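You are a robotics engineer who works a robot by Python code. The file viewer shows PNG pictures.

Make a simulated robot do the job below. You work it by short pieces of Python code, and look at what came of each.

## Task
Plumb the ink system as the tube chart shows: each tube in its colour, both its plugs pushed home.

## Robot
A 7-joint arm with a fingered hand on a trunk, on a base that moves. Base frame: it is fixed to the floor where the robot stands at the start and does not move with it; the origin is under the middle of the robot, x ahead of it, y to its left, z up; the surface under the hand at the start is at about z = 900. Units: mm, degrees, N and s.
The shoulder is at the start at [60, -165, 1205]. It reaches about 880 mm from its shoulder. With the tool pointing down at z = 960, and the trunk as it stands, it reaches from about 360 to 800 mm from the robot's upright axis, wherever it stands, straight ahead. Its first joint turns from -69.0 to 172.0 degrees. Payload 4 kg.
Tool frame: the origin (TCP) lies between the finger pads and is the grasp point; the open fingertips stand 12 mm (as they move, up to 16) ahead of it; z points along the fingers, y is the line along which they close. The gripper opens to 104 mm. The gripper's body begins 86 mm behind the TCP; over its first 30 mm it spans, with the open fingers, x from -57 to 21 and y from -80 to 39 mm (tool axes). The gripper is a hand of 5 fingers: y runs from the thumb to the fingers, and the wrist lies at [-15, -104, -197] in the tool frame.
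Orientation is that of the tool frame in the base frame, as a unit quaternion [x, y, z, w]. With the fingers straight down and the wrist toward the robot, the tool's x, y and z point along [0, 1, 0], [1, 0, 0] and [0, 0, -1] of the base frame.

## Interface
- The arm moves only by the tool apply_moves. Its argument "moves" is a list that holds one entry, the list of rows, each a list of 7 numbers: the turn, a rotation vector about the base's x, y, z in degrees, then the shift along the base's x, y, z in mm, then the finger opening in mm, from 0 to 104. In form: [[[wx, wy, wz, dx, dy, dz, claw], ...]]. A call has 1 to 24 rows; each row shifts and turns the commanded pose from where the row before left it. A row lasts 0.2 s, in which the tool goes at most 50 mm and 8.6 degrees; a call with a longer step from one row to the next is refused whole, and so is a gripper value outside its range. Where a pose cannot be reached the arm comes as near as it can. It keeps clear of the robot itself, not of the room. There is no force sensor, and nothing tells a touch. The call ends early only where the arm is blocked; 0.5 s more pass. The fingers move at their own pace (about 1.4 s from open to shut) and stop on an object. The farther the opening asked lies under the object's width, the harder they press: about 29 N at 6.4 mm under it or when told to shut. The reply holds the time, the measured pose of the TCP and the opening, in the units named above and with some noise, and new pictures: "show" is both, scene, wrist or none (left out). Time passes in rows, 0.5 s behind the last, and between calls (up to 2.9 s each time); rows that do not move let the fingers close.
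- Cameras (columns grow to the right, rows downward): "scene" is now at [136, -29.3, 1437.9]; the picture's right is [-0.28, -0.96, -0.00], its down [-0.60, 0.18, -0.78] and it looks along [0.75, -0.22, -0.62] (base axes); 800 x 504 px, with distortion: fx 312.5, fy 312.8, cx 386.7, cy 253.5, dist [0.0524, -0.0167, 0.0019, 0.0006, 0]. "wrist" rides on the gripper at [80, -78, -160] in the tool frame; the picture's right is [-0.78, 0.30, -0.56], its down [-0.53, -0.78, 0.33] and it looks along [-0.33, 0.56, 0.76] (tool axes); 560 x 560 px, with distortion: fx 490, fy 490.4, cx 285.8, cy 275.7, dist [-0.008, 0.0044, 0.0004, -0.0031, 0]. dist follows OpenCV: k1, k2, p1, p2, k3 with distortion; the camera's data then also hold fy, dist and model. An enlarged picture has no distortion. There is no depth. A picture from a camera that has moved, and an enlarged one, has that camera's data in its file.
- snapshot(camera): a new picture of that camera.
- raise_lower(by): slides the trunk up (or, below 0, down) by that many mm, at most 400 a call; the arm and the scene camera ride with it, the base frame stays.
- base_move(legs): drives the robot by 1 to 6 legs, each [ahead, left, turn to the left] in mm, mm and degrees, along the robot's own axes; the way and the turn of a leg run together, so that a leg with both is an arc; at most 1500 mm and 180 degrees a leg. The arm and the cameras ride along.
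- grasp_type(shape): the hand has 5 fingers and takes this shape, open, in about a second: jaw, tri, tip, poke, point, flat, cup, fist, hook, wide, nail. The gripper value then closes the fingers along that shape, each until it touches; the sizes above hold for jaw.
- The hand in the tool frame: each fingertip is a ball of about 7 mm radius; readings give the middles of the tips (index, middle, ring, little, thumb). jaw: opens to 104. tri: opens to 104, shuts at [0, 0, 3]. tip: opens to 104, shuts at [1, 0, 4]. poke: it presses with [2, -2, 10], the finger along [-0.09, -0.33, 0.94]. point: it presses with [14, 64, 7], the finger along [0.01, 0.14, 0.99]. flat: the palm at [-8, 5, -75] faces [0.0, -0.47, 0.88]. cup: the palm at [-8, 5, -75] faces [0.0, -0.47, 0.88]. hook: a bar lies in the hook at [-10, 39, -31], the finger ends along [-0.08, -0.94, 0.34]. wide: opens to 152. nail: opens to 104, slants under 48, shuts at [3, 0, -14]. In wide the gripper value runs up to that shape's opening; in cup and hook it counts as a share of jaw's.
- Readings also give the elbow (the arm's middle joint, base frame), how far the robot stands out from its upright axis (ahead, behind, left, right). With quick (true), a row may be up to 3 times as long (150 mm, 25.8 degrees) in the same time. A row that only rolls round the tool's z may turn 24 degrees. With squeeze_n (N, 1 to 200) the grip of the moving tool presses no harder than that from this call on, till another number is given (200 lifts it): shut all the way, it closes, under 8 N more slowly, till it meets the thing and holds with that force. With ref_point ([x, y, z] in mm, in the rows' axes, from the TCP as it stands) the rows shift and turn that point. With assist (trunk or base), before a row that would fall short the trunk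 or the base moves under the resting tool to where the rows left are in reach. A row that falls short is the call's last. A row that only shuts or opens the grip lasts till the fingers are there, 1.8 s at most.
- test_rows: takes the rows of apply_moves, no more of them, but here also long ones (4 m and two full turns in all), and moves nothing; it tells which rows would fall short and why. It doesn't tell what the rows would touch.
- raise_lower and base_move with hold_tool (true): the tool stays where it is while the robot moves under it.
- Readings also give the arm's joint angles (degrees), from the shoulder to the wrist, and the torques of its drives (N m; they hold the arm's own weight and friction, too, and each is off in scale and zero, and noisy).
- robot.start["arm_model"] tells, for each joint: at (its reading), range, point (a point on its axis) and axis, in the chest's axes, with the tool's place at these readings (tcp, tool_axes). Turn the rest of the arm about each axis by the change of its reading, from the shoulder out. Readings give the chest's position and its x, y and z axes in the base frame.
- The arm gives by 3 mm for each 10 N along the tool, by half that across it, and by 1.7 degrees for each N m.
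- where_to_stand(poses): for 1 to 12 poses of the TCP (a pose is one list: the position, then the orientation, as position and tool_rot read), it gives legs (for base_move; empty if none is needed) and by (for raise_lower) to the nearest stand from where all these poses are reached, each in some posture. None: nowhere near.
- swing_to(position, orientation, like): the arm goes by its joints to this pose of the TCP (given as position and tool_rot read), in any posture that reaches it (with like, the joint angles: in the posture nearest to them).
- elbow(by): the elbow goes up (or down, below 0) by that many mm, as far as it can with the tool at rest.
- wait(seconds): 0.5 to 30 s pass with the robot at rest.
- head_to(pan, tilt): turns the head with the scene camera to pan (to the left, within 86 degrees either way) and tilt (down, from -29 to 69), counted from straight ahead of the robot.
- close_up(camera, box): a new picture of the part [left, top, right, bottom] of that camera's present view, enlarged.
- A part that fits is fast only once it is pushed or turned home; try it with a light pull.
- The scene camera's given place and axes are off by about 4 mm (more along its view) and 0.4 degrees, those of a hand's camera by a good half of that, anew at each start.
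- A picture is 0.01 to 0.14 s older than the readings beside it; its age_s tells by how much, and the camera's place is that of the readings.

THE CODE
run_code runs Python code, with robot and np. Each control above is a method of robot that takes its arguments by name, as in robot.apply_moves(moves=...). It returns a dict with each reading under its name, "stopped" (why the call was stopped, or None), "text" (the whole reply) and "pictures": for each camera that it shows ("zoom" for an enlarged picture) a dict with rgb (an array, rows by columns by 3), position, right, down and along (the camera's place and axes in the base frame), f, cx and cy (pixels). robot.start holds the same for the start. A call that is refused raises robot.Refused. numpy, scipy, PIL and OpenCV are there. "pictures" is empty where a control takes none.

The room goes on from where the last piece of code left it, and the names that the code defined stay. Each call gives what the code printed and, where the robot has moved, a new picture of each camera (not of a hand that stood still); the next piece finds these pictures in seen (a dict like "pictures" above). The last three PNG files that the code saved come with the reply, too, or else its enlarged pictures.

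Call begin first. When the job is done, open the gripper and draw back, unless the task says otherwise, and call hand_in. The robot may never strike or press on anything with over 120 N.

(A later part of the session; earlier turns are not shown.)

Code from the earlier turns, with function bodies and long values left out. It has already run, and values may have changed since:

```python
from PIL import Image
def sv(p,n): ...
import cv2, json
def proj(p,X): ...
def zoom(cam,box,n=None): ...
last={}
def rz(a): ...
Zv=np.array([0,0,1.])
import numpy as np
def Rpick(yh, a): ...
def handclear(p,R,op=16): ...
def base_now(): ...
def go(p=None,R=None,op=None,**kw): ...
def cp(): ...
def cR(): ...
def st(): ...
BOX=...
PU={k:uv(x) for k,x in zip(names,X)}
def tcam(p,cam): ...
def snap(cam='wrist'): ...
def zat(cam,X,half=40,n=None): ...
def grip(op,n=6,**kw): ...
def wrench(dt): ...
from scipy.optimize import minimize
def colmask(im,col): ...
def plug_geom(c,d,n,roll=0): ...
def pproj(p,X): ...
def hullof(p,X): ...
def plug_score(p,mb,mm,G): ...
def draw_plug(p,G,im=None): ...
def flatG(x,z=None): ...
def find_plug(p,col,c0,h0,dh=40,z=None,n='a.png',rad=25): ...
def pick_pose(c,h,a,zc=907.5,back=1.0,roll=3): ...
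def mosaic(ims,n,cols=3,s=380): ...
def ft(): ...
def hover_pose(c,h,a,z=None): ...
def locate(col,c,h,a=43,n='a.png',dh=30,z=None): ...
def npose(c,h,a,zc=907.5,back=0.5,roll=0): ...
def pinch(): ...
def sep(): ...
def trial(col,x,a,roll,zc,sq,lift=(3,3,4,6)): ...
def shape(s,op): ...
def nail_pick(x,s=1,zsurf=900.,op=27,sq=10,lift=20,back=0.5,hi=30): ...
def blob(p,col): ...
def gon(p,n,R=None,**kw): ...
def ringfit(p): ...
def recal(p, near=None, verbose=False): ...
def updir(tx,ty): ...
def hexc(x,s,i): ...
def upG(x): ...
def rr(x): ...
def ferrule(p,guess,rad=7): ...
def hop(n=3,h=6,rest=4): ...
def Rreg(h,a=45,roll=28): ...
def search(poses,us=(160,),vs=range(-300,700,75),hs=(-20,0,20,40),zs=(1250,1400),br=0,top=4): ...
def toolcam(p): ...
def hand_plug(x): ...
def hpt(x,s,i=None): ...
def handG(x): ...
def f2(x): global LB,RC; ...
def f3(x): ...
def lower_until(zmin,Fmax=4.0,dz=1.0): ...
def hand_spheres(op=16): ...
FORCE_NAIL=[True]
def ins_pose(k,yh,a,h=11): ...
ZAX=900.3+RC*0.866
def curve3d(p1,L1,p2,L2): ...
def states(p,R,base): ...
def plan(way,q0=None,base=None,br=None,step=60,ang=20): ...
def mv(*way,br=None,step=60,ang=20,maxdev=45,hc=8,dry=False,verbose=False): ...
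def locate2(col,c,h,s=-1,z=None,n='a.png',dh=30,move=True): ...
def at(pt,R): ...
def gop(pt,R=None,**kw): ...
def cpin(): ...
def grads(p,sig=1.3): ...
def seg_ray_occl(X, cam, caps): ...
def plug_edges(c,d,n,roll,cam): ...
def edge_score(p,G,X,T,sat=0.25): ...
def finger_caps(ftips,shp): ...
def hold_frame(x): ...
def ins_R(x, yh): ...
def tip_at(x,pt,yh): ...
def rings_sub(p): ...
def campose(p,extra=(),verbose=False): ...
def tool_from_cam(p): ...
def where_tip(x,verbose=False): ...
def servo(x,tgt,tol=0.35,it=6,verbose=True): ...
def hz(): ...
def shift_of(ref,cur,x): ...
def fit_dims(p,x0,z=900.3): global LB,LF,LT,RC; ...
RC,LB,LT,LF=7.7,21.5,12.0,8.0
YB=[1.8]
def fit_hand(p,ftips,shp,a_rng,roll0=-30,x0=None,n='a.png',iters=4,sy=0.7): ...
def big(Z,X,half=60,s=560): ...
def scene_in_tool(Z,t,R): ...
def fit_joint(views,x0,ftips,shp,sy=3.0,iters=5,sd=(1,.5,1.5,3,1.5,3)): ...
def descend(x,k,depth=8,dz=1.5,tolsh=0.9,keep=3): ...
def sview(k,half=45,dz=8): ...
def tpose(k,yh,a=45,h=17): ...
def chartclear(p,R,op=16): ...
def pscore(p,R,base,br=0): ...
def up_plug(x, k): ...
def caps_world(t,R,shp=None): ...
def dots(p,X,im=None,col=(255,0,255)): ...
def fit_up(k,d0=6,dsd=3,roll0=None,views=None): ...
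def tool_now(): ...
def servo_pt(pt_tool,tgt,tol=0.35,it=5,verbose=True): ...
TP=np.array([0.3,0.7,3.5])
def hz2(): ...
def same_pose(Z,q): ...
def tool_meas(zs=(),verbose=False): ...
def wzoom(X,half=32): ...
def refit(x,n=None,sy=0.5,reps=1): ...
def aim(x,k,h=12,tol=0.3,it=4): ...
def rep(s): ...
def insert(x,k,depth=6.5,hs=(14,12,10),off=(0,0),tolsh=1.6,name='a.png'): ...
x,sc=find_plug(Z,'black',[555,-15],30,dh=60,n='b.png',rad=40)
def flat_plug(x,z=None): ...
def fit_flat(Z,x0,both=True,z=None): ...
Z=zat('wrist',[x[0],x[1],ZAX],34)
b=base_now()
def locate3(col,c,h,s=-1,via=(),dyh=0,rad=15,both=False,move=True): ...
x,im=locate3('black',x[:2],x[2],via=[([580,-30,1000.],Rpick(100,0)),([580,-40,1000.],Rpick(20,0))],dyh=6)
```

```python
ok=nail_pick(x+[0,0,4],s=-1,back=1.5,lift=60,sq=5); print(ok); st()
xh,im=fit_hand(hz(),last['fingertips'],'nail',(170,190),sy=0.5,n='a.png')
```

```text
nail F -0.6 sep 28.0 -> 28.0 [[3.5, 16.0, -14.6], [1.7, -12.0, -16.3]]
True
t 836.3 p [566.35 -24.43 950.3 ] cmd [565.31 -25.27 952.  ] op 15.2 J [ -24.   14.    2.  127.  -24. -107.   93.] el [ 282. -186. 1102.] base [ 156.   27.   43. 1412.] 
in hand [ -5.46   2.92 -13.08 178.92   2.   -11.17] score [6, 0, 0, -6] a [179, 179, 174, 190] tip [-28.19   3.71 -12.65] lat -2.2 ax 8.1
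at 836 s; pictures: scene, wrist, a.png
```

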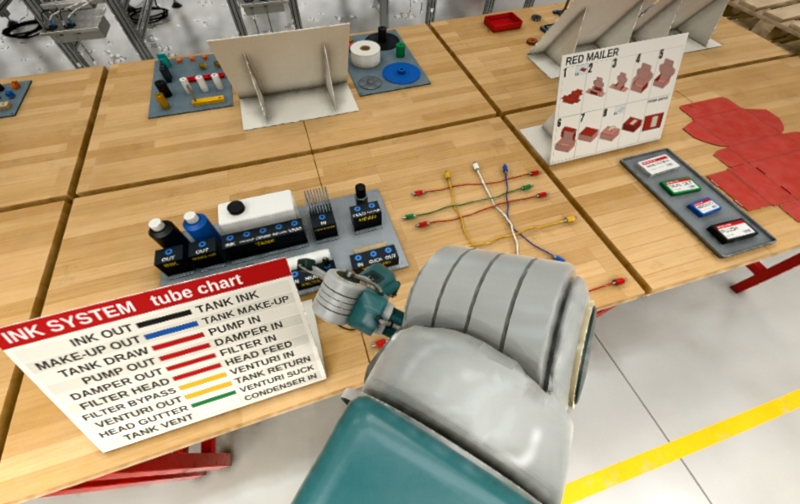

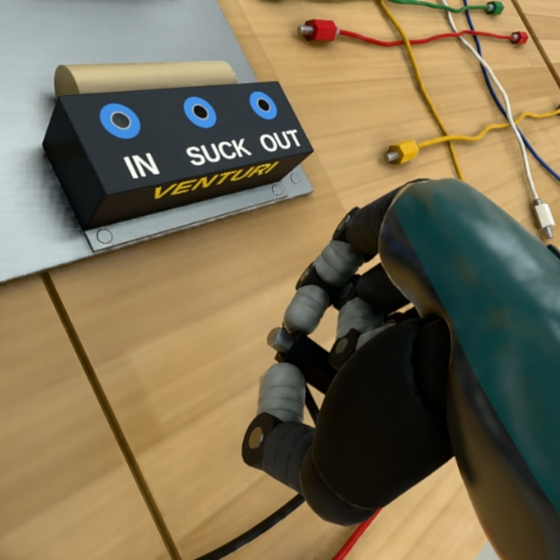

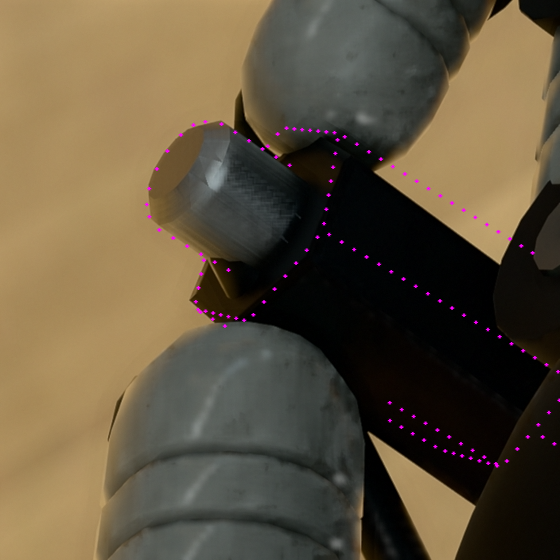

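```python
H=tcam(zoom('wrist',[240,300,360,420]),'wrist')
best=[]
for a0 in (130,150,170):
    c0=np.array([2.6,2,-15.4])+8*np.array([np.cos(np.radians(a0)),0,np.sin(np.radians(a0))])
    x_,im=fit_hand(H,last['fingertips'],'nail',(0,0),x0=[*c0,a0,0,-20],sy=1.5,n=None); best.append(im)
mosaic(best,'a.png',s=400)
```

```text
in hand [ -1.25   2.91  -8.36 130.15   2.73 -30.29] score [1, -1, -4, -7] a [130, 132, 128, 145] tip [-15.9    3.99   9.01] lat -1.6 ax 7.9
in hand [ -5.27   1.59 -13.48 178.39  -2.35   1.81] score [38, 0, 0, 0] a [178, 151, 152, 151] tip [-28.     0.66 -12.85] lat -1.7 ax 8.0
in hand [ -6.51   2.45 -11.31 178.78  -3.47  -0.81] score [36, 35, 19, 15] a [179, 179, 174, 170] tip [-29.21   1.07 -10.83] lat -3.9 ax 9.2
at 836 s; pictures: a.png
```

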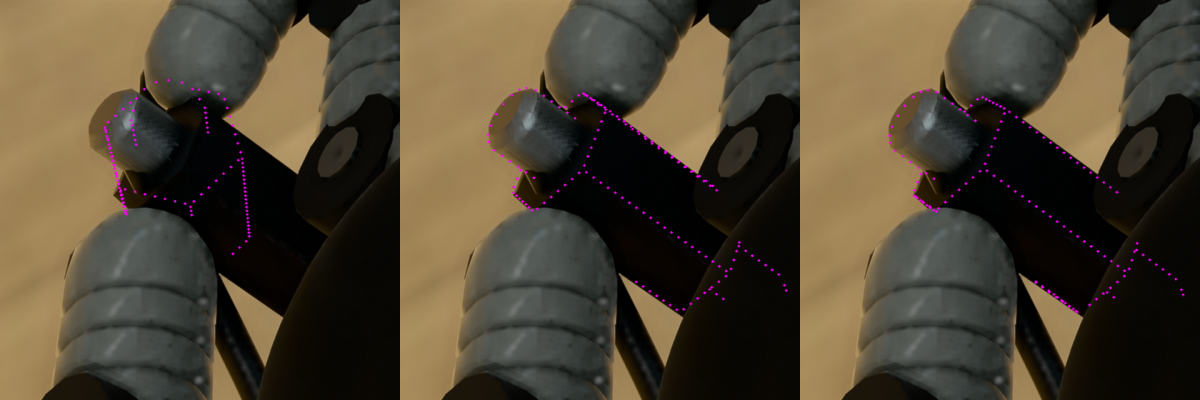

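```python
go([590,-100,945],Rpick(-20,0),step=25); go([595,-165,925],Rpick(0,0),step=20); go([595,-170,894],step=6); grip(20,5); grip(27,4); go(cp()+[0,0,30],step=10)
x,im=locate3('black',[595,-175],-90,move=False,both=True); Image.fromarray(im).save('a.png'); st()
```

```text
flat [ 588.07 -198.82 -124.77] [91, 84]
flat [ 588.09 -197.77 -125.18] [88]
t 848.3 p [ 604.8  -195.29  950.4 ] cmd [ 603.   -197.    951.92] op 26.9 J [-64.  27.  36. 121.  18. -41.  48.] el [ 238. -349. 1268.] base [ 156.   25.   43. 1410.]
at 848 s; pictures: scene, wrist, a.png
```

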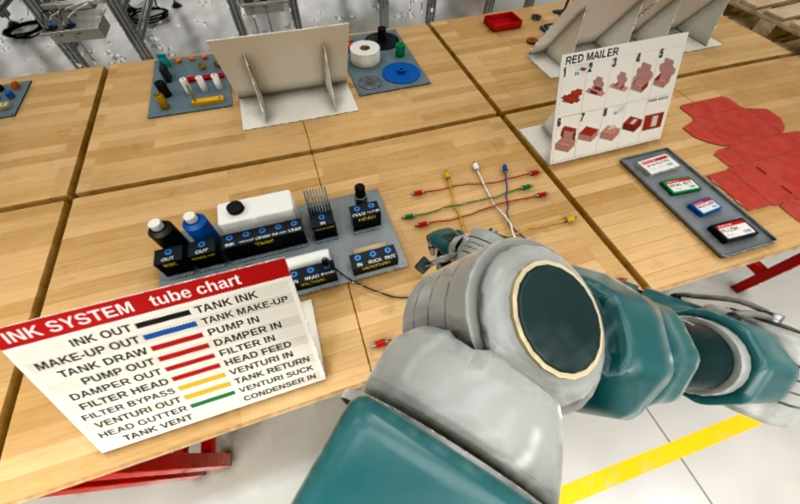

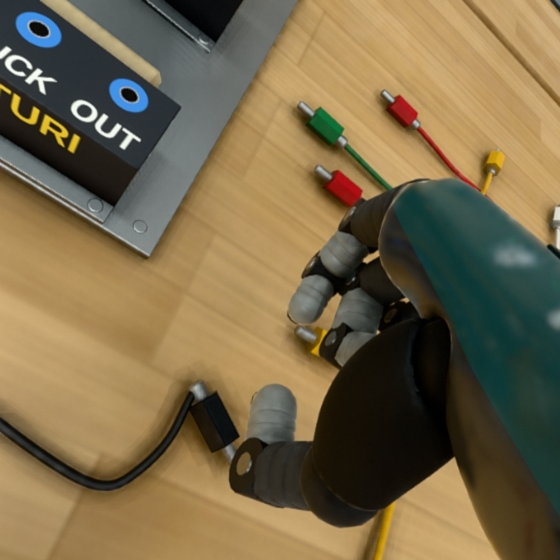

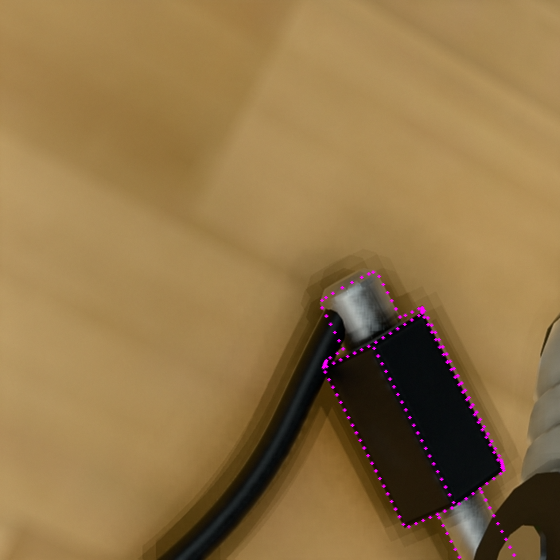

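```python
def ortho(p,u0,u1,v0,v1,z=902,k=2.5,grid=50):
    U,V=np.meshgrid(np.arange(u1,u0,-1/k),np.arange(v1,v0,-1/k),indexing='ij'); X=np.c_[U.ravel(),V.ravel(),np.full(U.size,z)]
    px=np.asarray(proj(p,X),np.float32).reshape(*U.shape,2); im=cv2.remap(p['rgb'],px[...,0],px[...,1],cv2.INTER_CUBIC)
    for u in np.arange(np.ceil(u0/grid)*grid,u1,grid):
        for v in np.arange(np.ceil(v0/grid)*grid,v1,grid): cv2.drawMarker(im,(int((v1-v)*k),int((u1-u)*k)),(0,255,255),cv2.MARKER_CROSS,6)
        cv2.putText(im,'%d'%u,(2,int((u1-u)*k)),0,0.4,(0,255,255),1)
    for v in np.arange(np.ceil(v0/grid)*grid,v1,grid): cv2.putText(im,'%d'%v,(int((v1-v)*k)-10,12),0,0.4,(0,255,255),1)
    return im
mv(([600,-170,1010.],Rpick(30,0)),([640,-150,1040.],Rpick(90,0)),br=0); st()
Image.fromarray(ortho(snap(),440,720,-280,80)).save('a.png')
```

```text
plan n 6 cost 137 dev 4 clear 65 minjm 5 qend [-40.  37.  54. 104.  89. -88. -73.]
t 855.0 p [ 640.5  -149.37 1039.5 ] cmd [ 640. -150. 1040.] op 26.9 J [-40.  36.  54. 105.  89. -88. -73.] el [ 341. -317. 1203.] base [ 158.   26.   43. 1411.]
at 855 s; pictures: scene, wrist, a.png
```

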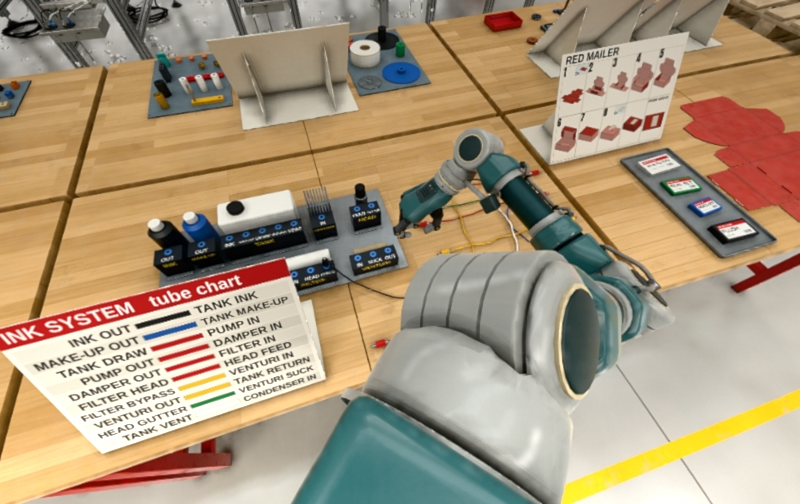

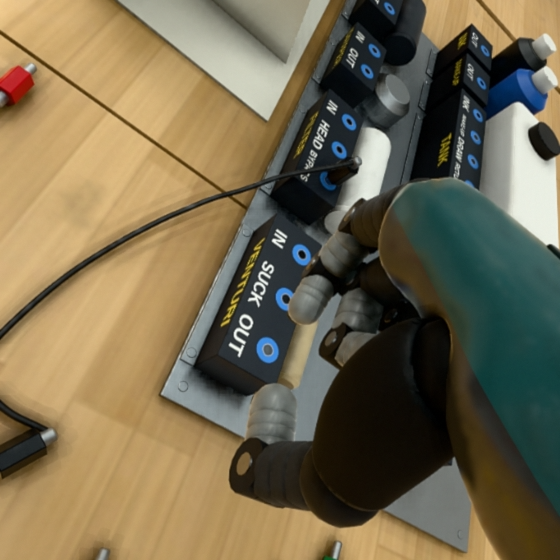

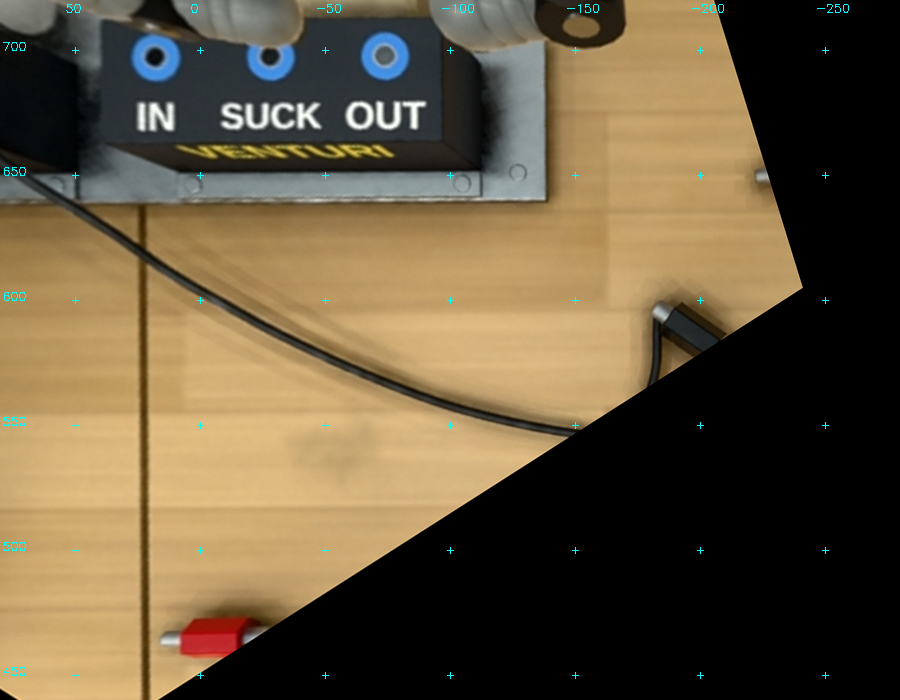

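```python
BOX[1][2]=-139
def turn_flat(x,dh,s=-1,shift=(0,0),op=21):
    yh=x[2]+90 if s==-1 else x[2]-90; R=Rpick(yh,0); c=np.array([x[0],x[1],908.8]); d=rz(x[2])@[1,0,0]; c=c+d*2
    shape('tip',op); FORCE_NAIL[0]=False; p=c-R@TP
    go(p+[0,0,25],R,step=20); go(p,step=6); grip(0,6,squeeze_n=3); print('sep',sep())
    fe=c-d*21; c2=fe+rz(dh)@(c-fe)+[*shift,0]; R2=rz(dh)@R; go(c2-R2@TP,R2,step=6); grip(op,5); go(cp()+[0,0,30],step=10)
    return np.array([*(c2-rz(dh)@d*2)[:2],x[2]+dh])
x,im=locate3('black',x[:2],x[2],via=[([610,-170,1010.],Rpick(20,0))]); st()
x2=turn_flat(x,65,shift=(0,10)); shape('nail',27); FORCE_NAIL[0]=True
x,im=locate3('black',x2[:2],x2[2],both=True); Image.fromarray(im).save('a.png'); st()
```

```text
plan n 7 cost 110 dev 2 clear 90 minjm 14 qend [-46.   6.  45. 130.   5. -72.  54.]
flat [ 587.54 -198.16 -125.13] [93]
flat [ 587.45 -200.73 -124.91] [91]
t 863.7 p [ 581.3  -220.87  951.2 ] cmd [ 582.03 -220.91  951.92] op 26.9 J [-44.   3.  43. 126.   2. -67.  53.] el [ 171. -229. 1156.] base [ 156.   27.   43. 1411.] 
sep 25.299999999999997
plan n 1 cost 35 dev 7 clear 60 minjm 13 qend [-53.  21.  52. 114.  64. -52. -25.]
flat [ 605.26 -188.86  -62.45] [101, 83]
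flat [ 602.42 -188.94  -62.55] [99]
t 883.8 p [ 627.32 -207.71  951.1 ] cmd [ 625.82 -205.4   951.92] op 27.4 J [-49.  18.  51. 110.  63. -51. -29.] el [ 225. -296. 1193.] base [ 156.   25.   43. 1411.]
at 884 s; pictures: scene, wrist, a.png
```

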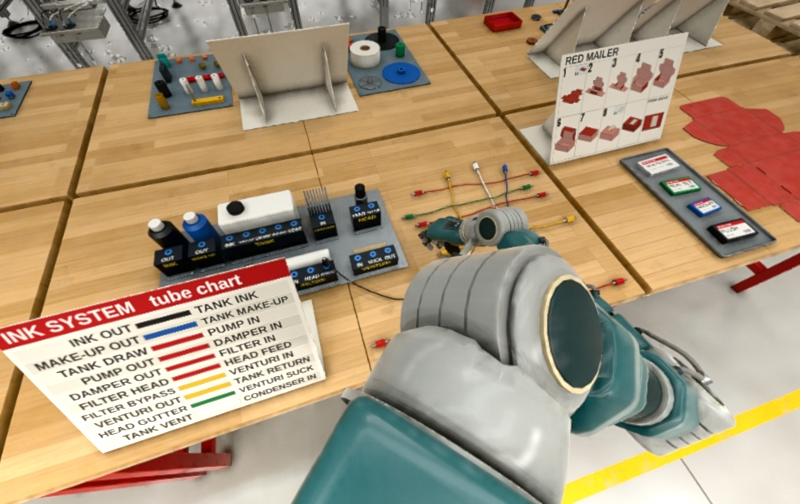

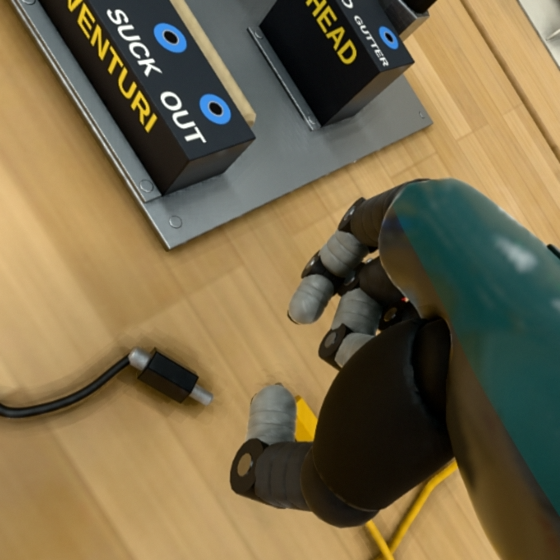

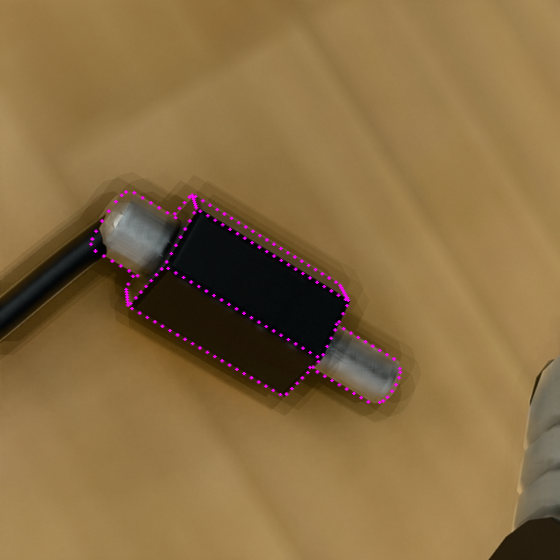

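```python
def cmdcam(Z,dz=-0.7):
    T=toolcam(Z); R=cR(); return dict(T,position=cp()+[0,0,dz]+R@T['position'],**{k:R@T[k] for k in ('right','down','along')})
def locate3(col,c,h,s=-1,via=(),dyh=0,rad=15,both=False,move=True):
    yh=(h+90 if s==-1 else h-90)+dyh; R=Rpick(yh,0); p=np.array([c[0],c[1],ZAX])-R@np.array([20,-6,42.])
    if move: mv(*via,(p+[0,0,30],R),br=0)
    X=[]
    for dz in (8,4,0):
        go(p+[0,0,dz],R); Z=cmdcam(zat('wrist',[c[0],c[1],ZAX],34))
        if not X: x,sc=find_plug(Z,col,c,h,20,n=None,rad=rad); x,im=fit_flat(Z,x,both)
        else: x,im=fit_flat(Z,X[-1],False)
        X.append(x)
    return np.mean(X,0),im
x,im=locate3('black',x[:2],x[2],move=False)
ok=nail_pick(x,s=-1,back=1.5,lift=60,sq=5); print(ok); st()
def hz3(): return tcam(zoom('wrist',[240,300,360,420]),'wrist')
xh,im=fit_hand(hz3(),last['fingertips'],'nail',(175,185),sy=0.5,n='a.png')
```

```text
flat [ 605.64 -186.62  -62.3 ] [101]
flat [ 606.29 -188.12  -62.3 ] [98]
flat [ 606.01 -187.81  -62.51] [98]
nail F 2.7 sep 26.4 -> 27.8 [[4.1, 12.4, -12.6], [2.9, -15.4, -15.5]]
True
t 895.6 p [ 605.37 -187.91  950.2 ] cmd [ 606.85 -188.53  952.  ] op 10.8 J [-49.  13.  49. 115.  57. -51. -24.] el [ 202. -283. 1189.] base [ 156.   26.   43. 1412.] 
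in hand [  1.66  -1.14 -13.43 181.85  -0.75 -55.47] score [66, 63, 37, 33] a [182, 182, 184, 183] tip [-21.08  -1.44 -14.16] lat -0.7 ax 1.8
at 896 s; pictures: scene, wrist, a.png
```

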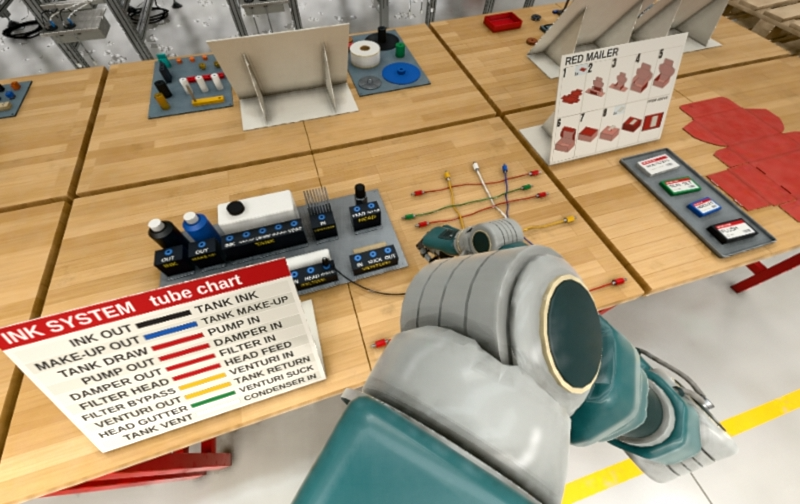

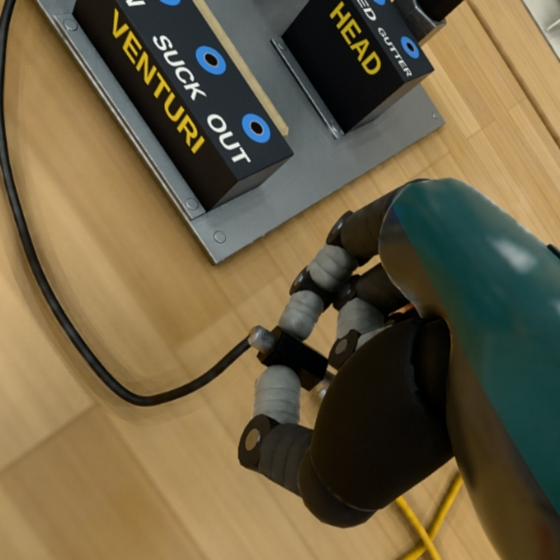

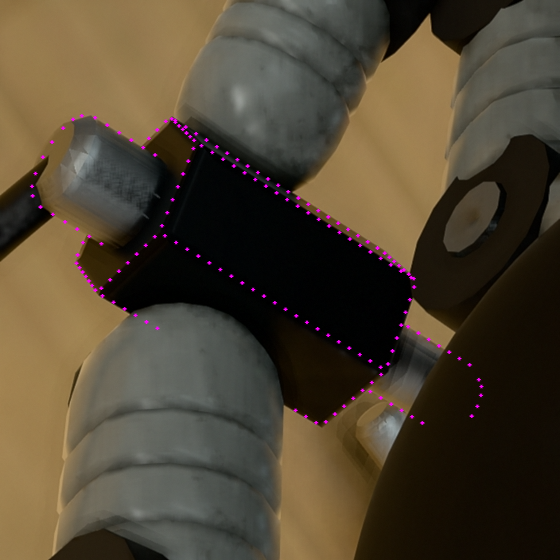

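```python
def pivot(edge=(812,-108,961.7),angs=(0,20,40,55),x0=None,yh=0,sq=4):
    R=Rpick(yh,0); out=rz(yh)@[0,-1,0]; e=np.array(edge,float); ims=[]
    mv(at(e+out*15.5+[0,0,45],R),br=0); gop(e+out*15.5+[0,0,14],R,step=10); grip(0,3,squeeze_n=sq); ims.append(hz3()['rgb'])
    for a in angs:
        c_,s_=np.cos(np.radians(a)),np.sin(np.radians(a)); gop(e+out*(15.5*c_+4*s_)+[0,0,-15.5*s_+4*c_],step=1.5); ims.append(hz3()['rgb']); print(a,round(sep(),1),end='; ')
    gop(cpin()+out*8,step=2); grip(0,3,squeeze_n=7); gop(cpin()+out*4+[0,0,50],step=10)
    return ims
go(cp()+[0,0,40],step=15); ims=pivot(); st()
xh,im=fit_hand(hz3(),last['fingertips'],'nail',(115,140),sy=0.5,n=None); mosaic(ims+[im],'a.png')
```

```text
plan n 4 cost 24 dev 2 clear 37 minjm 25 qend [-14.  33.  36.  97.  24. -67.  19.]
0 24.3; 20 24.4; 40 24.4; 55 23.3; t 912.6 p [ 813.01 -136.23  987.6 ] cmd [ 813.5  -135.67  987.  ] op 5.0 J [-15.  32.  38.  98.  24. -67.  17.] el [ 397. -225. 1134.] base [ 158.   27.   43. 1412.] 
in hand [  4.56  -1.18  -6.08 119.37  -4.8  -28.01] score [11, 8, 7, 6] a [119, 127, 106, 118] tip [-6.56 -3.08 13.68] lat -5.3 ax 6.5
at 913 s; pictures: scene, wrist, a.png
```

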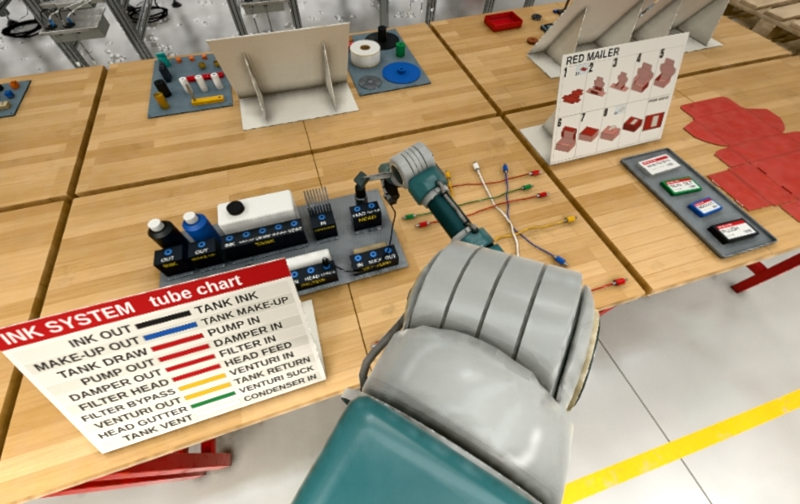

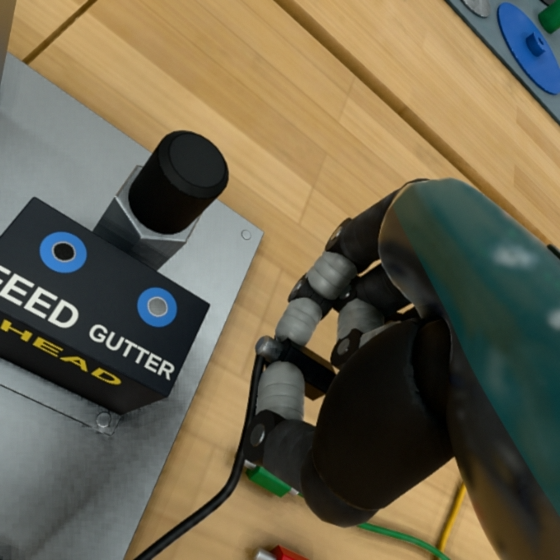

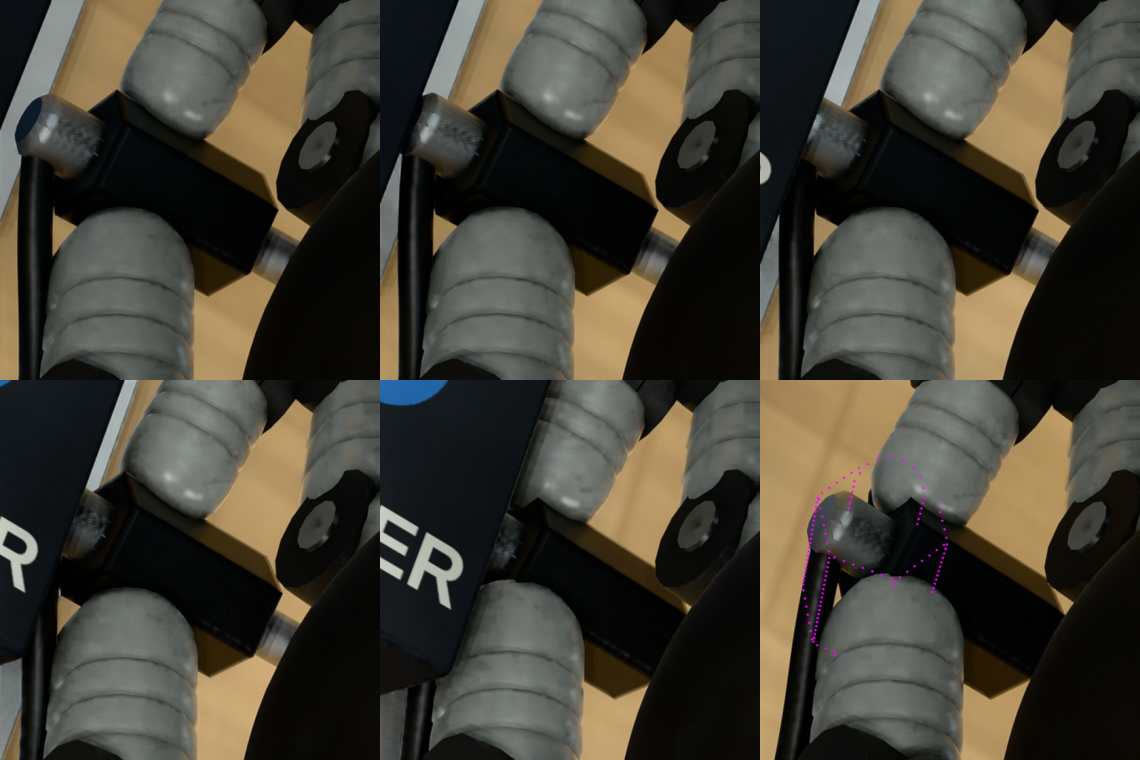

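```python
xh,im=fit_hand(hz3(),last['fingertips'],'nail',(175,185),x0=[-3,-1,-13,178,0,-30],sy=0.5,n='b.png')
Z,t,R,n=wzoom([812,-95,961],45); print(n,t-cp())
Image.fromarray(ortho(Z,780,845,-125,-50,z=961.7,k=10,grid=10)).save('a.png')
```

```text
in hand [ -4.    -1.66 -10.78 185.23  -3.33 -44.41] score [40, 40, 39, 38] a [185, 185, 180, 180] tip [-26.62  -2.98 -12.85] lat -4.2 ax 6.8
3 [-1.06  1.31 -0.58]
at 913 s; pictures: b.png, a.png
```

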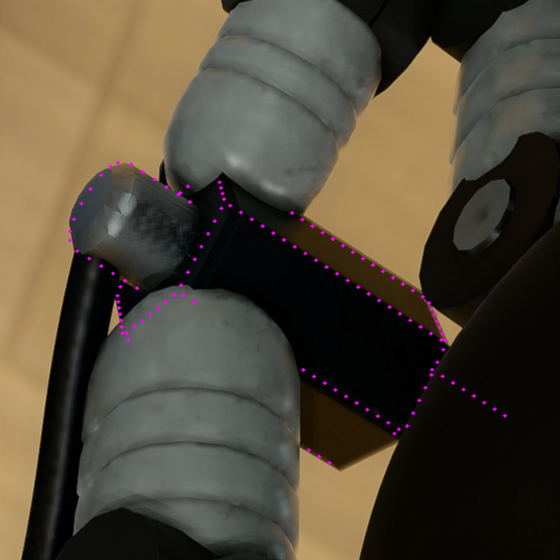

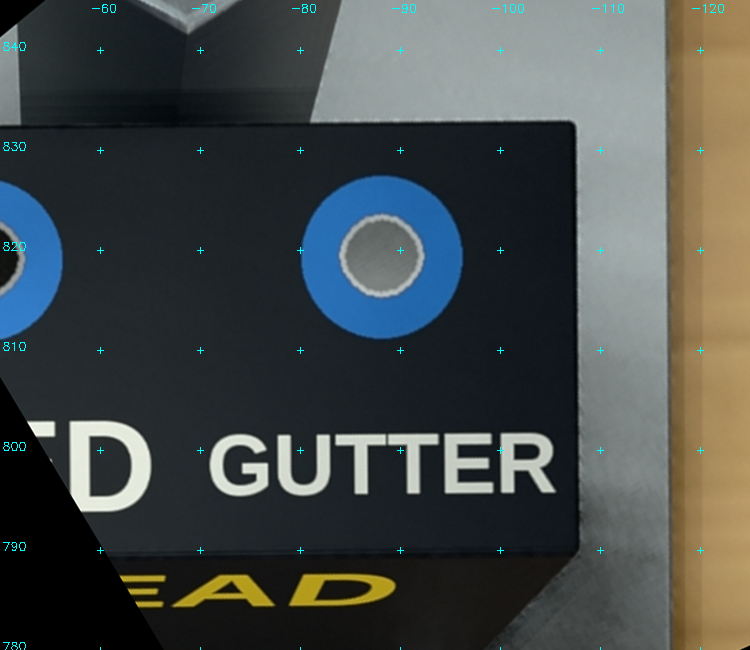

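```python
grip(0,2,squeeze_n=5)
go([700,-170,960],step=15); print(sep()); go([700,-170,905],step=10); print(sep()); go([700,-170,891],step=3); print(sep()); grip(20,5); grip(27,4); go(cp()+[0,0,30],step=10)
x,im=locate3('black',[700,-175],-90,move=False,both=True); Image.fromarray(im).save('a.png'); st()
```

```text
22.1
22.1
21.1
flat [ 697.33 -167.5   -47.79] [104, 84]
flat [ 698.1  -167.81  -47.75] [104]
flat [ 698.26 -167.99  -47.72] [103]
t 925.3 p [ 707.99 -195.07  948.6 ] cmd [ 706.   -195.    948.92] op 29.1 J [-34.  20.  46. 108.  29. -57.  13.] el [ 284. -257. 1144.] base [ 157.   25.   43. 1411.]
at 925 s; pictures: scene, wrist, a.png
```

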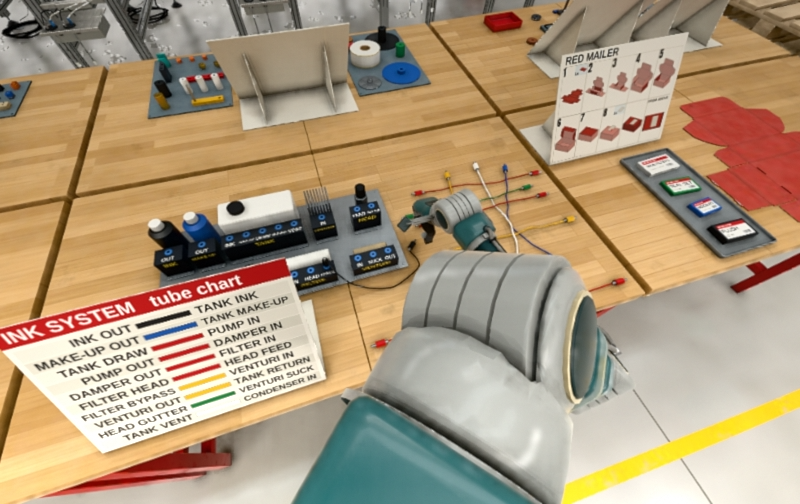

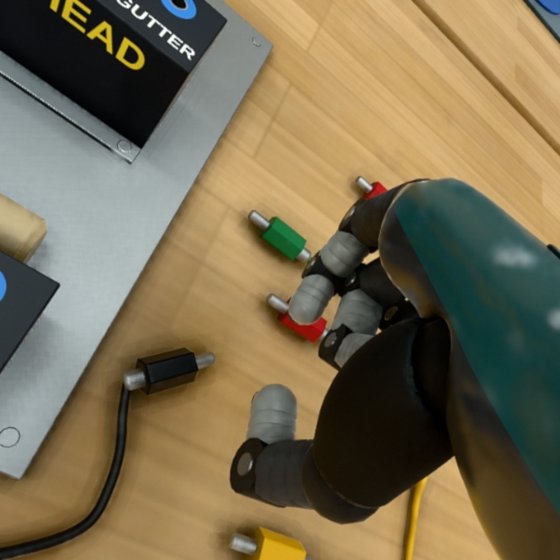

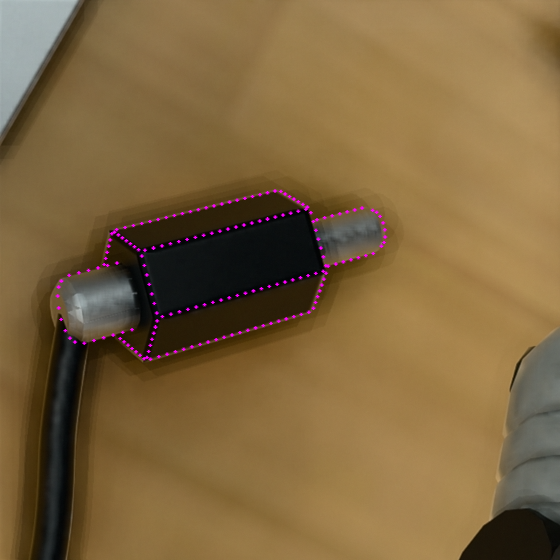

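```python
x,im=locate3('black',x[:2],x[2],move=False,dyh=-5)
ok=nail_pick(x+[0,0,-5],s=-1,back=0.5,lift=60,sq=5,op=25); print(ok); st()
def fit_nail(a0=180,ax0=1,x0=None,n='a.png',rolls=(-60,-45,-30,-15)):
    H=hz3(); f=np.array(last['fingertips']); mid=(f[0]+f[4])/2+[0,YB[0],0]; Tc=toolcam(H); caps=finger_caps(f,'nail'); rng=np.random.default_rng(0); G=[grads(H,3.0),grads(H,1.3)]
    def E(x):
        c,d,n_=hand_plug(x); X,T,pt=plug_edges(c,d,n_,x[5],Tc['position']); k=~seg_ray_occl(X,Tc['position'],caps); return X[k],T[k]
    def F(x,l):
        c,d,n_=hand_plug(x); ax=(mid-c)@d; o=c+d*ax-mid
        return -edge_score(Tc,G[l],*E(x),(0.10,0.2)[l])+(o[1]/0.5)**2+(x[4]/4)**2+(np.hypot(o[0],o[2])/2.5)**2
    N=700; A=a0[0]+(a0[1]-a0[0])*rng.random(N) if np.ndim(a0) else a0+3*rng.standard_normal(N); AX=ax0+2.5*rng.standard_normal(N); LA=1.3*rng.standard_normal(N)
    ca,sa=np.cos(np.radians(A)),np.sin(np.radians(A))
    C=np.c_[mid[0]+AX*ca-LA*sa,mid[1]+.3*rng.standard_normal(N),mid[2]+AX*sa+LA*ca,A,2*rng.standard_normal(N),rng.uniform(-60,0,N)]
    if x0 is not None: C=np.array(x0)+np.array([.7,.2,.7,2,1.2,3])*rng.standard_normal((150,6))
    res=[]; vw=(mid-Tc['position'])/np.linalg.norm(mid-Tc['position'])
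    for x in sorted(C,key=lambda x:F(x,0))[:6 if x0 is None else 3]:
        s=minimize(F,x,args=(0,),method='Nelder-Mead',options=dict(initial_simplex=np.r_[[x],x+np.diag([1,.3,1,4,2,8])],maxfev=220))
        Sx=np.diag([.4,.2,.4,2,1,3.]); Sx[1,:3]=vw*1.2
        res.append(minimize(F,s.x,args=(1,),method='Nelder-Mead',options=dict(initial_simplex=np.r_[[s.x],s.x+Sx],maxfev=350)))
    res.sort(key=lambda s:s.fun); x=res[0].x; c,d,n_=hand_plug(x)
    print('nail fit',x,[(round(-s.fun),round(s.x[3])) for s in res],'lat %.1f ax %.1f'%((c-mid)@np.cross(d,[0,1,0]),(c-mid)@d),'sep',round(sep(),1))
    im=dots(Tc,E(x)[0])
    if n: Image.fromarray(im).save(n)
    return x,im
xh,im=fit_nail()
```

```text
flat [ 697.23 -167.64  -47.63] [100]
flat [ 698.25 -168.1   -47.81] [97]
flat [ 698.08 -168.19  -47.74] [98]
nail F 6.5 sep 26.7 -> 26.4 [[4.2, 12.0, -14.2], [3.1, -14.4, -14.4]]
True
t 937.3 p [ 700.26 -169.12  950.9 ] cmd [ 699.49 -169.62  952.  ] op 10.9 J [-45.  35.  42. 101.  67. -47. -27.] el [ 319. -321. 1207.] base [ 157.   26.   43. 1411.] 
nail fit [  1.93  -0.69 -13.35 181.83   2.15 -56.05] [(71, 182), (71, 182), (63, 181), (62, 181), (61, 181), (61, 181)] lat -1.0 ax 1.7 sep 26.4
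at 937 s; pictures: scene, wrist, a.png
```

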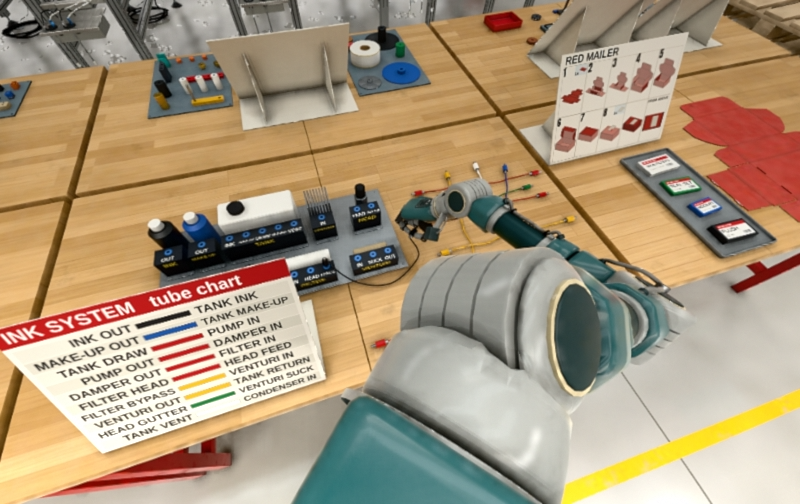

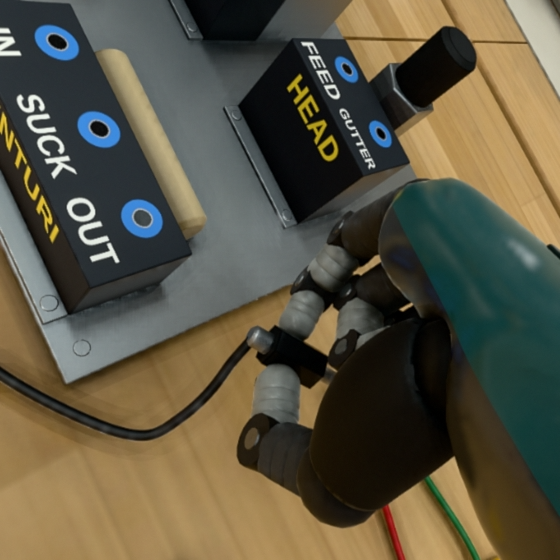

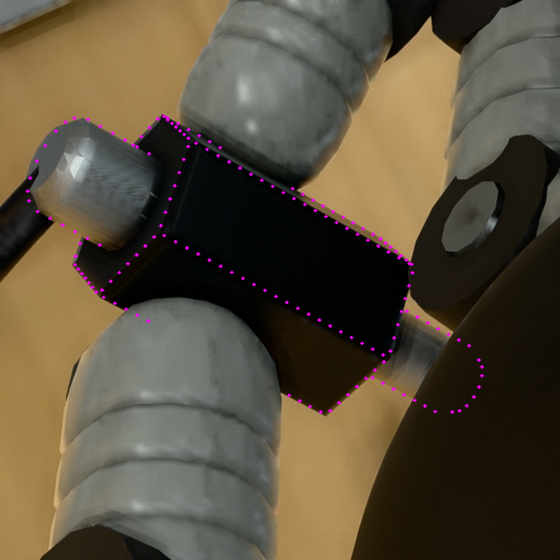

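```python
EDGE=np.array([812,-107.7,961.7])
def midf(): f=np.array(last['fingertips']); return (f[0]+f[4])/2+[0,YB[0],0]
def pivot_pre(xh,ov=4.3,via=()):
    R=Rpick(0,0)
    mv(*via,at(EDGE+[0,-13,50],R),br=0); gop(EDGE+[0,-13,22],R,step=10); grip(0,3,squeeze_n=4)
    xh,im=fit_nail(180,(hand_plug(xh)[0]-midf())@hand_plug(xh)[1],n=None); c,d,n_=hand_plug(xh); fe=c-d*(LB/2+LF); B=[]
    for h in (18,14,10):
        gop(EDGE+[0,-13,h],R,step=5); t,Rm,n,q=tool_meas()
        if n>=2: B.append(t+Rm@fe-(cp()+R@fe))
    b=np.mean(B,0); print(' bias',b,np.std(B,0),len(B))
    p=EDGE+[0,ov,4]-R@fe-b; go(p+[0,0,3],step=3); D=EDGE[1]-(p+b+R@midf())[1]; print(' D',D.round(1))
    return xh,p,[im,snap()['rgb']]
def pivot_do(p,hs=(-1,-5,-9,-13,-16)):
    ims=[]
    for h in hs: go(p+[0,0,h],step=1.3); ims.append(hz3()['rgb']); print(h,round(sep(),1),end='; ')
    return ims
go(cp()+[0,0,35],step=15); xh,pp,ims=pivot_pre(xh); ims+=pivot_do(pp,(-1,-5,-9)); mosaic(ims,'a.png')
```

```text
plan n 3 cost 30 dev 2 clear 36 minjm 29 qend [-17.  36.  34.  98.  26. -67.  23.]
nail fit [  2.03  -1.76 -11.69 182.06   1.09 -43.95] [(63, 182), (63, 182), (62, 182), (59, 186), (59, 186), (27, 188)] lat -2.7 ax 0.7 sep 25.6
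 bias [-1.18  1.35 -0.19] [0.28 0.14 0.29] 3
 D 13.6
-1 24.8; -5 24.8; -9 24.8;
at 950 s; pictures: scene, wrist, a.png
```

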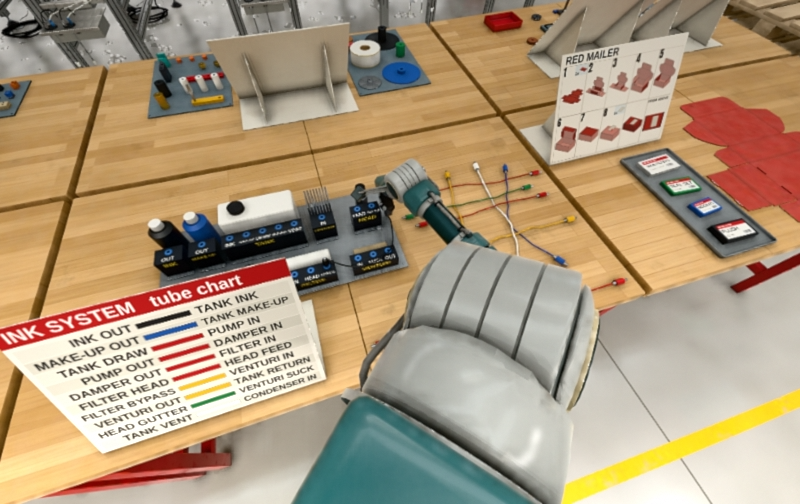

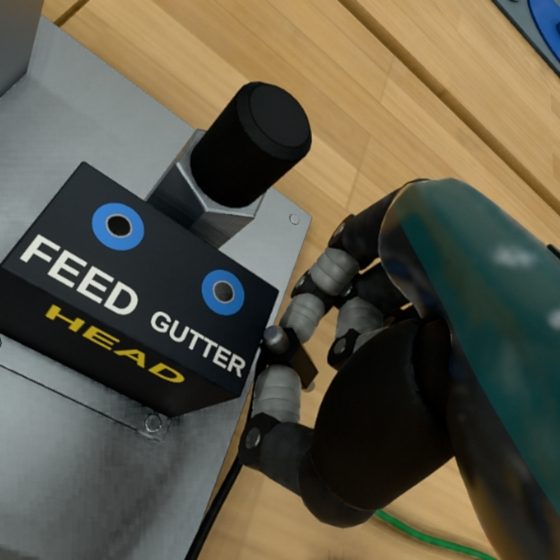

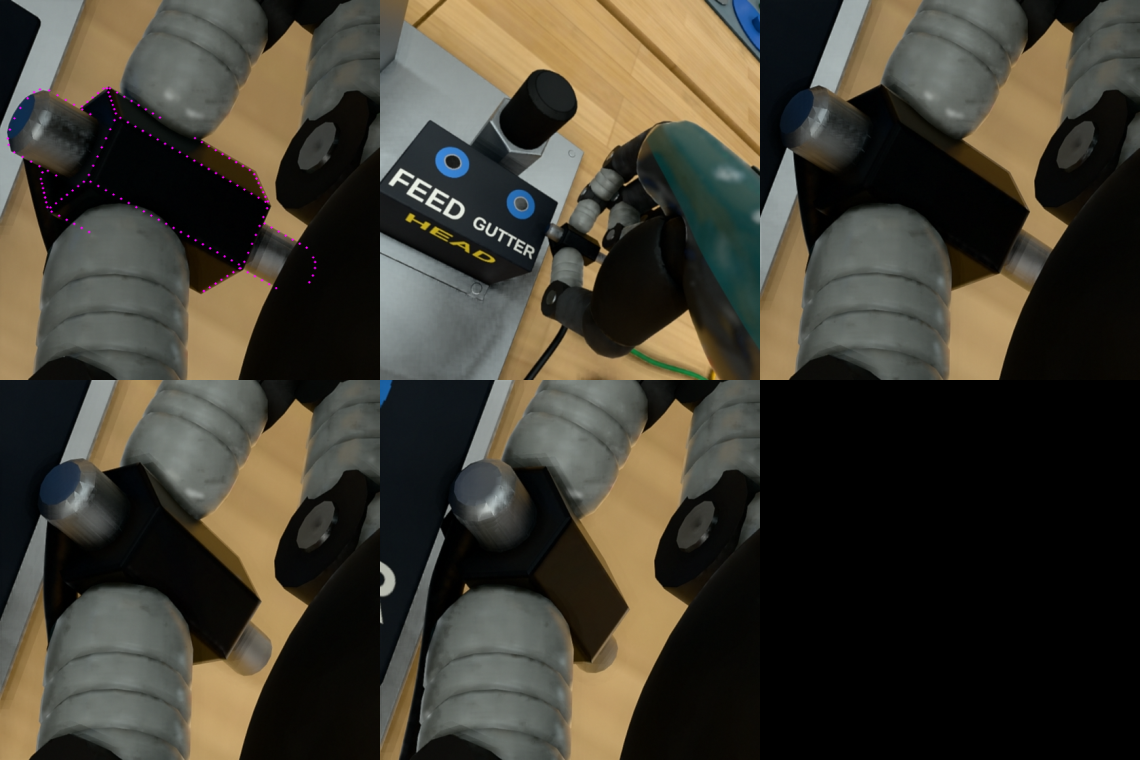

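```python
x1,im1=fit_nail((130,155),1,n=None)
ims=pivot_do(pp,(-12,)); x2,im2=fit_nail((120,150),1,n=None)
go(cp()+[0,-7,1],step=2); grip(0,3,squeeze_n=7); go(cp()+[0,-4,45],step=10); xh,im3=fit_nail((120,150),1,n=None); mosaic([im1,im2,im3],'a.png'); print(ft())
```

```text
nail fit [  1.5   -1.25 -11.48 146.57   1.87 -38.62] [(56, 147), (56, 147), (56, 147), (54, 147), (54, 146), (43, 148)] lat -1.5 ax 2.8 sep 24.8
-12 24.8; nail fit [  0.95  -0.49 -10.03 138.47   0.73 -35.83] [(44, 138), (44, 138), (41, 137), (41, 138), (39, 137), (37, 137)] lat -1.8 ax 4.4 sep 24.8
nail fit [  1.79  -1.5  -10.69 142.92   0.05 -36.61] [(53, 143), (53, 143), (51, 143), (51, 143), (51, 143), (37, 145)] lat -2.1 ax 2.7 sep 23.9
[[2.3, 10.2, -12.8], [3.1, -13.7, -15.1]]
at 954 s; pictures: scene, wrist, a.png
```

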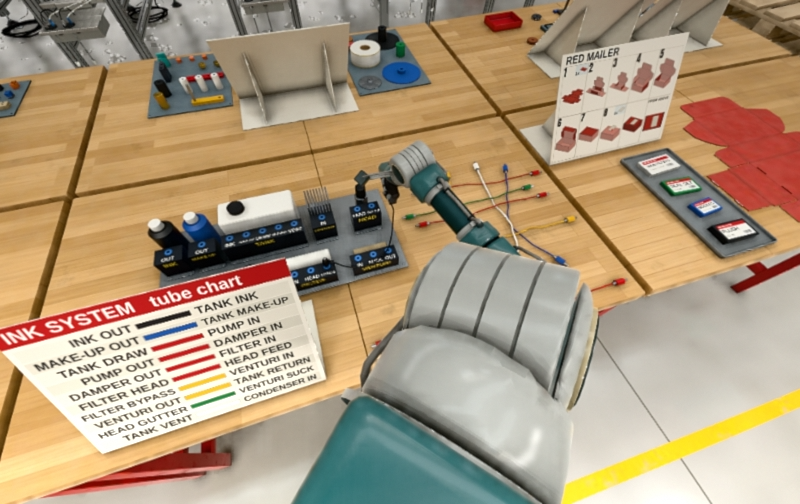

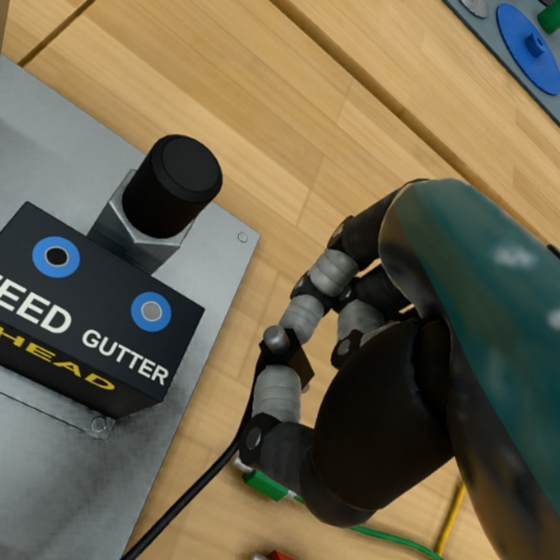

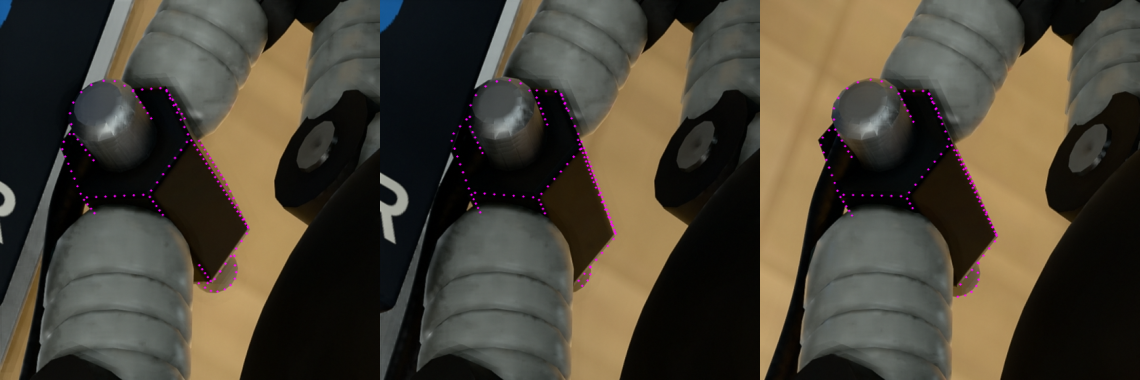

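```python
p,R=tip_at(xh,PU['V_OUT']+[0,0,14],0); print(pscore(p,R,base_now()),handclear(p,R,11).min(), handclear(p-[0,0,20],R,11).min())
mv((p+[40,-25,55],R),(p+[0,0,25],R),br=0); go(p,R,step=8); st()
xh,im=fit_nail(x0=xh,n=None); Zs=zat('scene',PU['V_OUT']+[0,0,15],20); sv(Zs,'b.png'); Image.fromarray(im).save('a.png')
t,Rm,n,q=tool_meas(verbose=True); print(t+Rm@hold_frame(xh)[0]-PU['V_OUT'])
```

```text
29.76979495335281 28.67174607272905 12.409972408239689
plan n 4 cost 31 dev 4 clear 43 minjm 32 qend [-24.   9.  58.  99.  81. -63.  -5.]
t 959.8 p [684.81 -86.46 966.4 ] cmd [684.02 -85.87 966.74] op 8.2 J [-24.   8.  57.  95.  82. -61.  -9.] el [ 268. -181. 1101.] base [ 157.   27.   43. 1411.] 
nail fit [  2.18  -1.71 -11.12 143.58   0.26 -36.58] [(56, 144), (56, 144), (55, 144)] lat -2.0 ax 2.1 sep 23.9
  campose ['V_SUCK', 'V_IN', 'T_RET', 'T_VENT', 'C_IN', 'H_FEED', 'H_GUT'] [-0.42 -1.74  0.21  0.03  0.14  0.16] rms 0.11
[-1.27 -1.83 13.59]
at 960 s; pictures: scene, wrist, b.png, a.png
```

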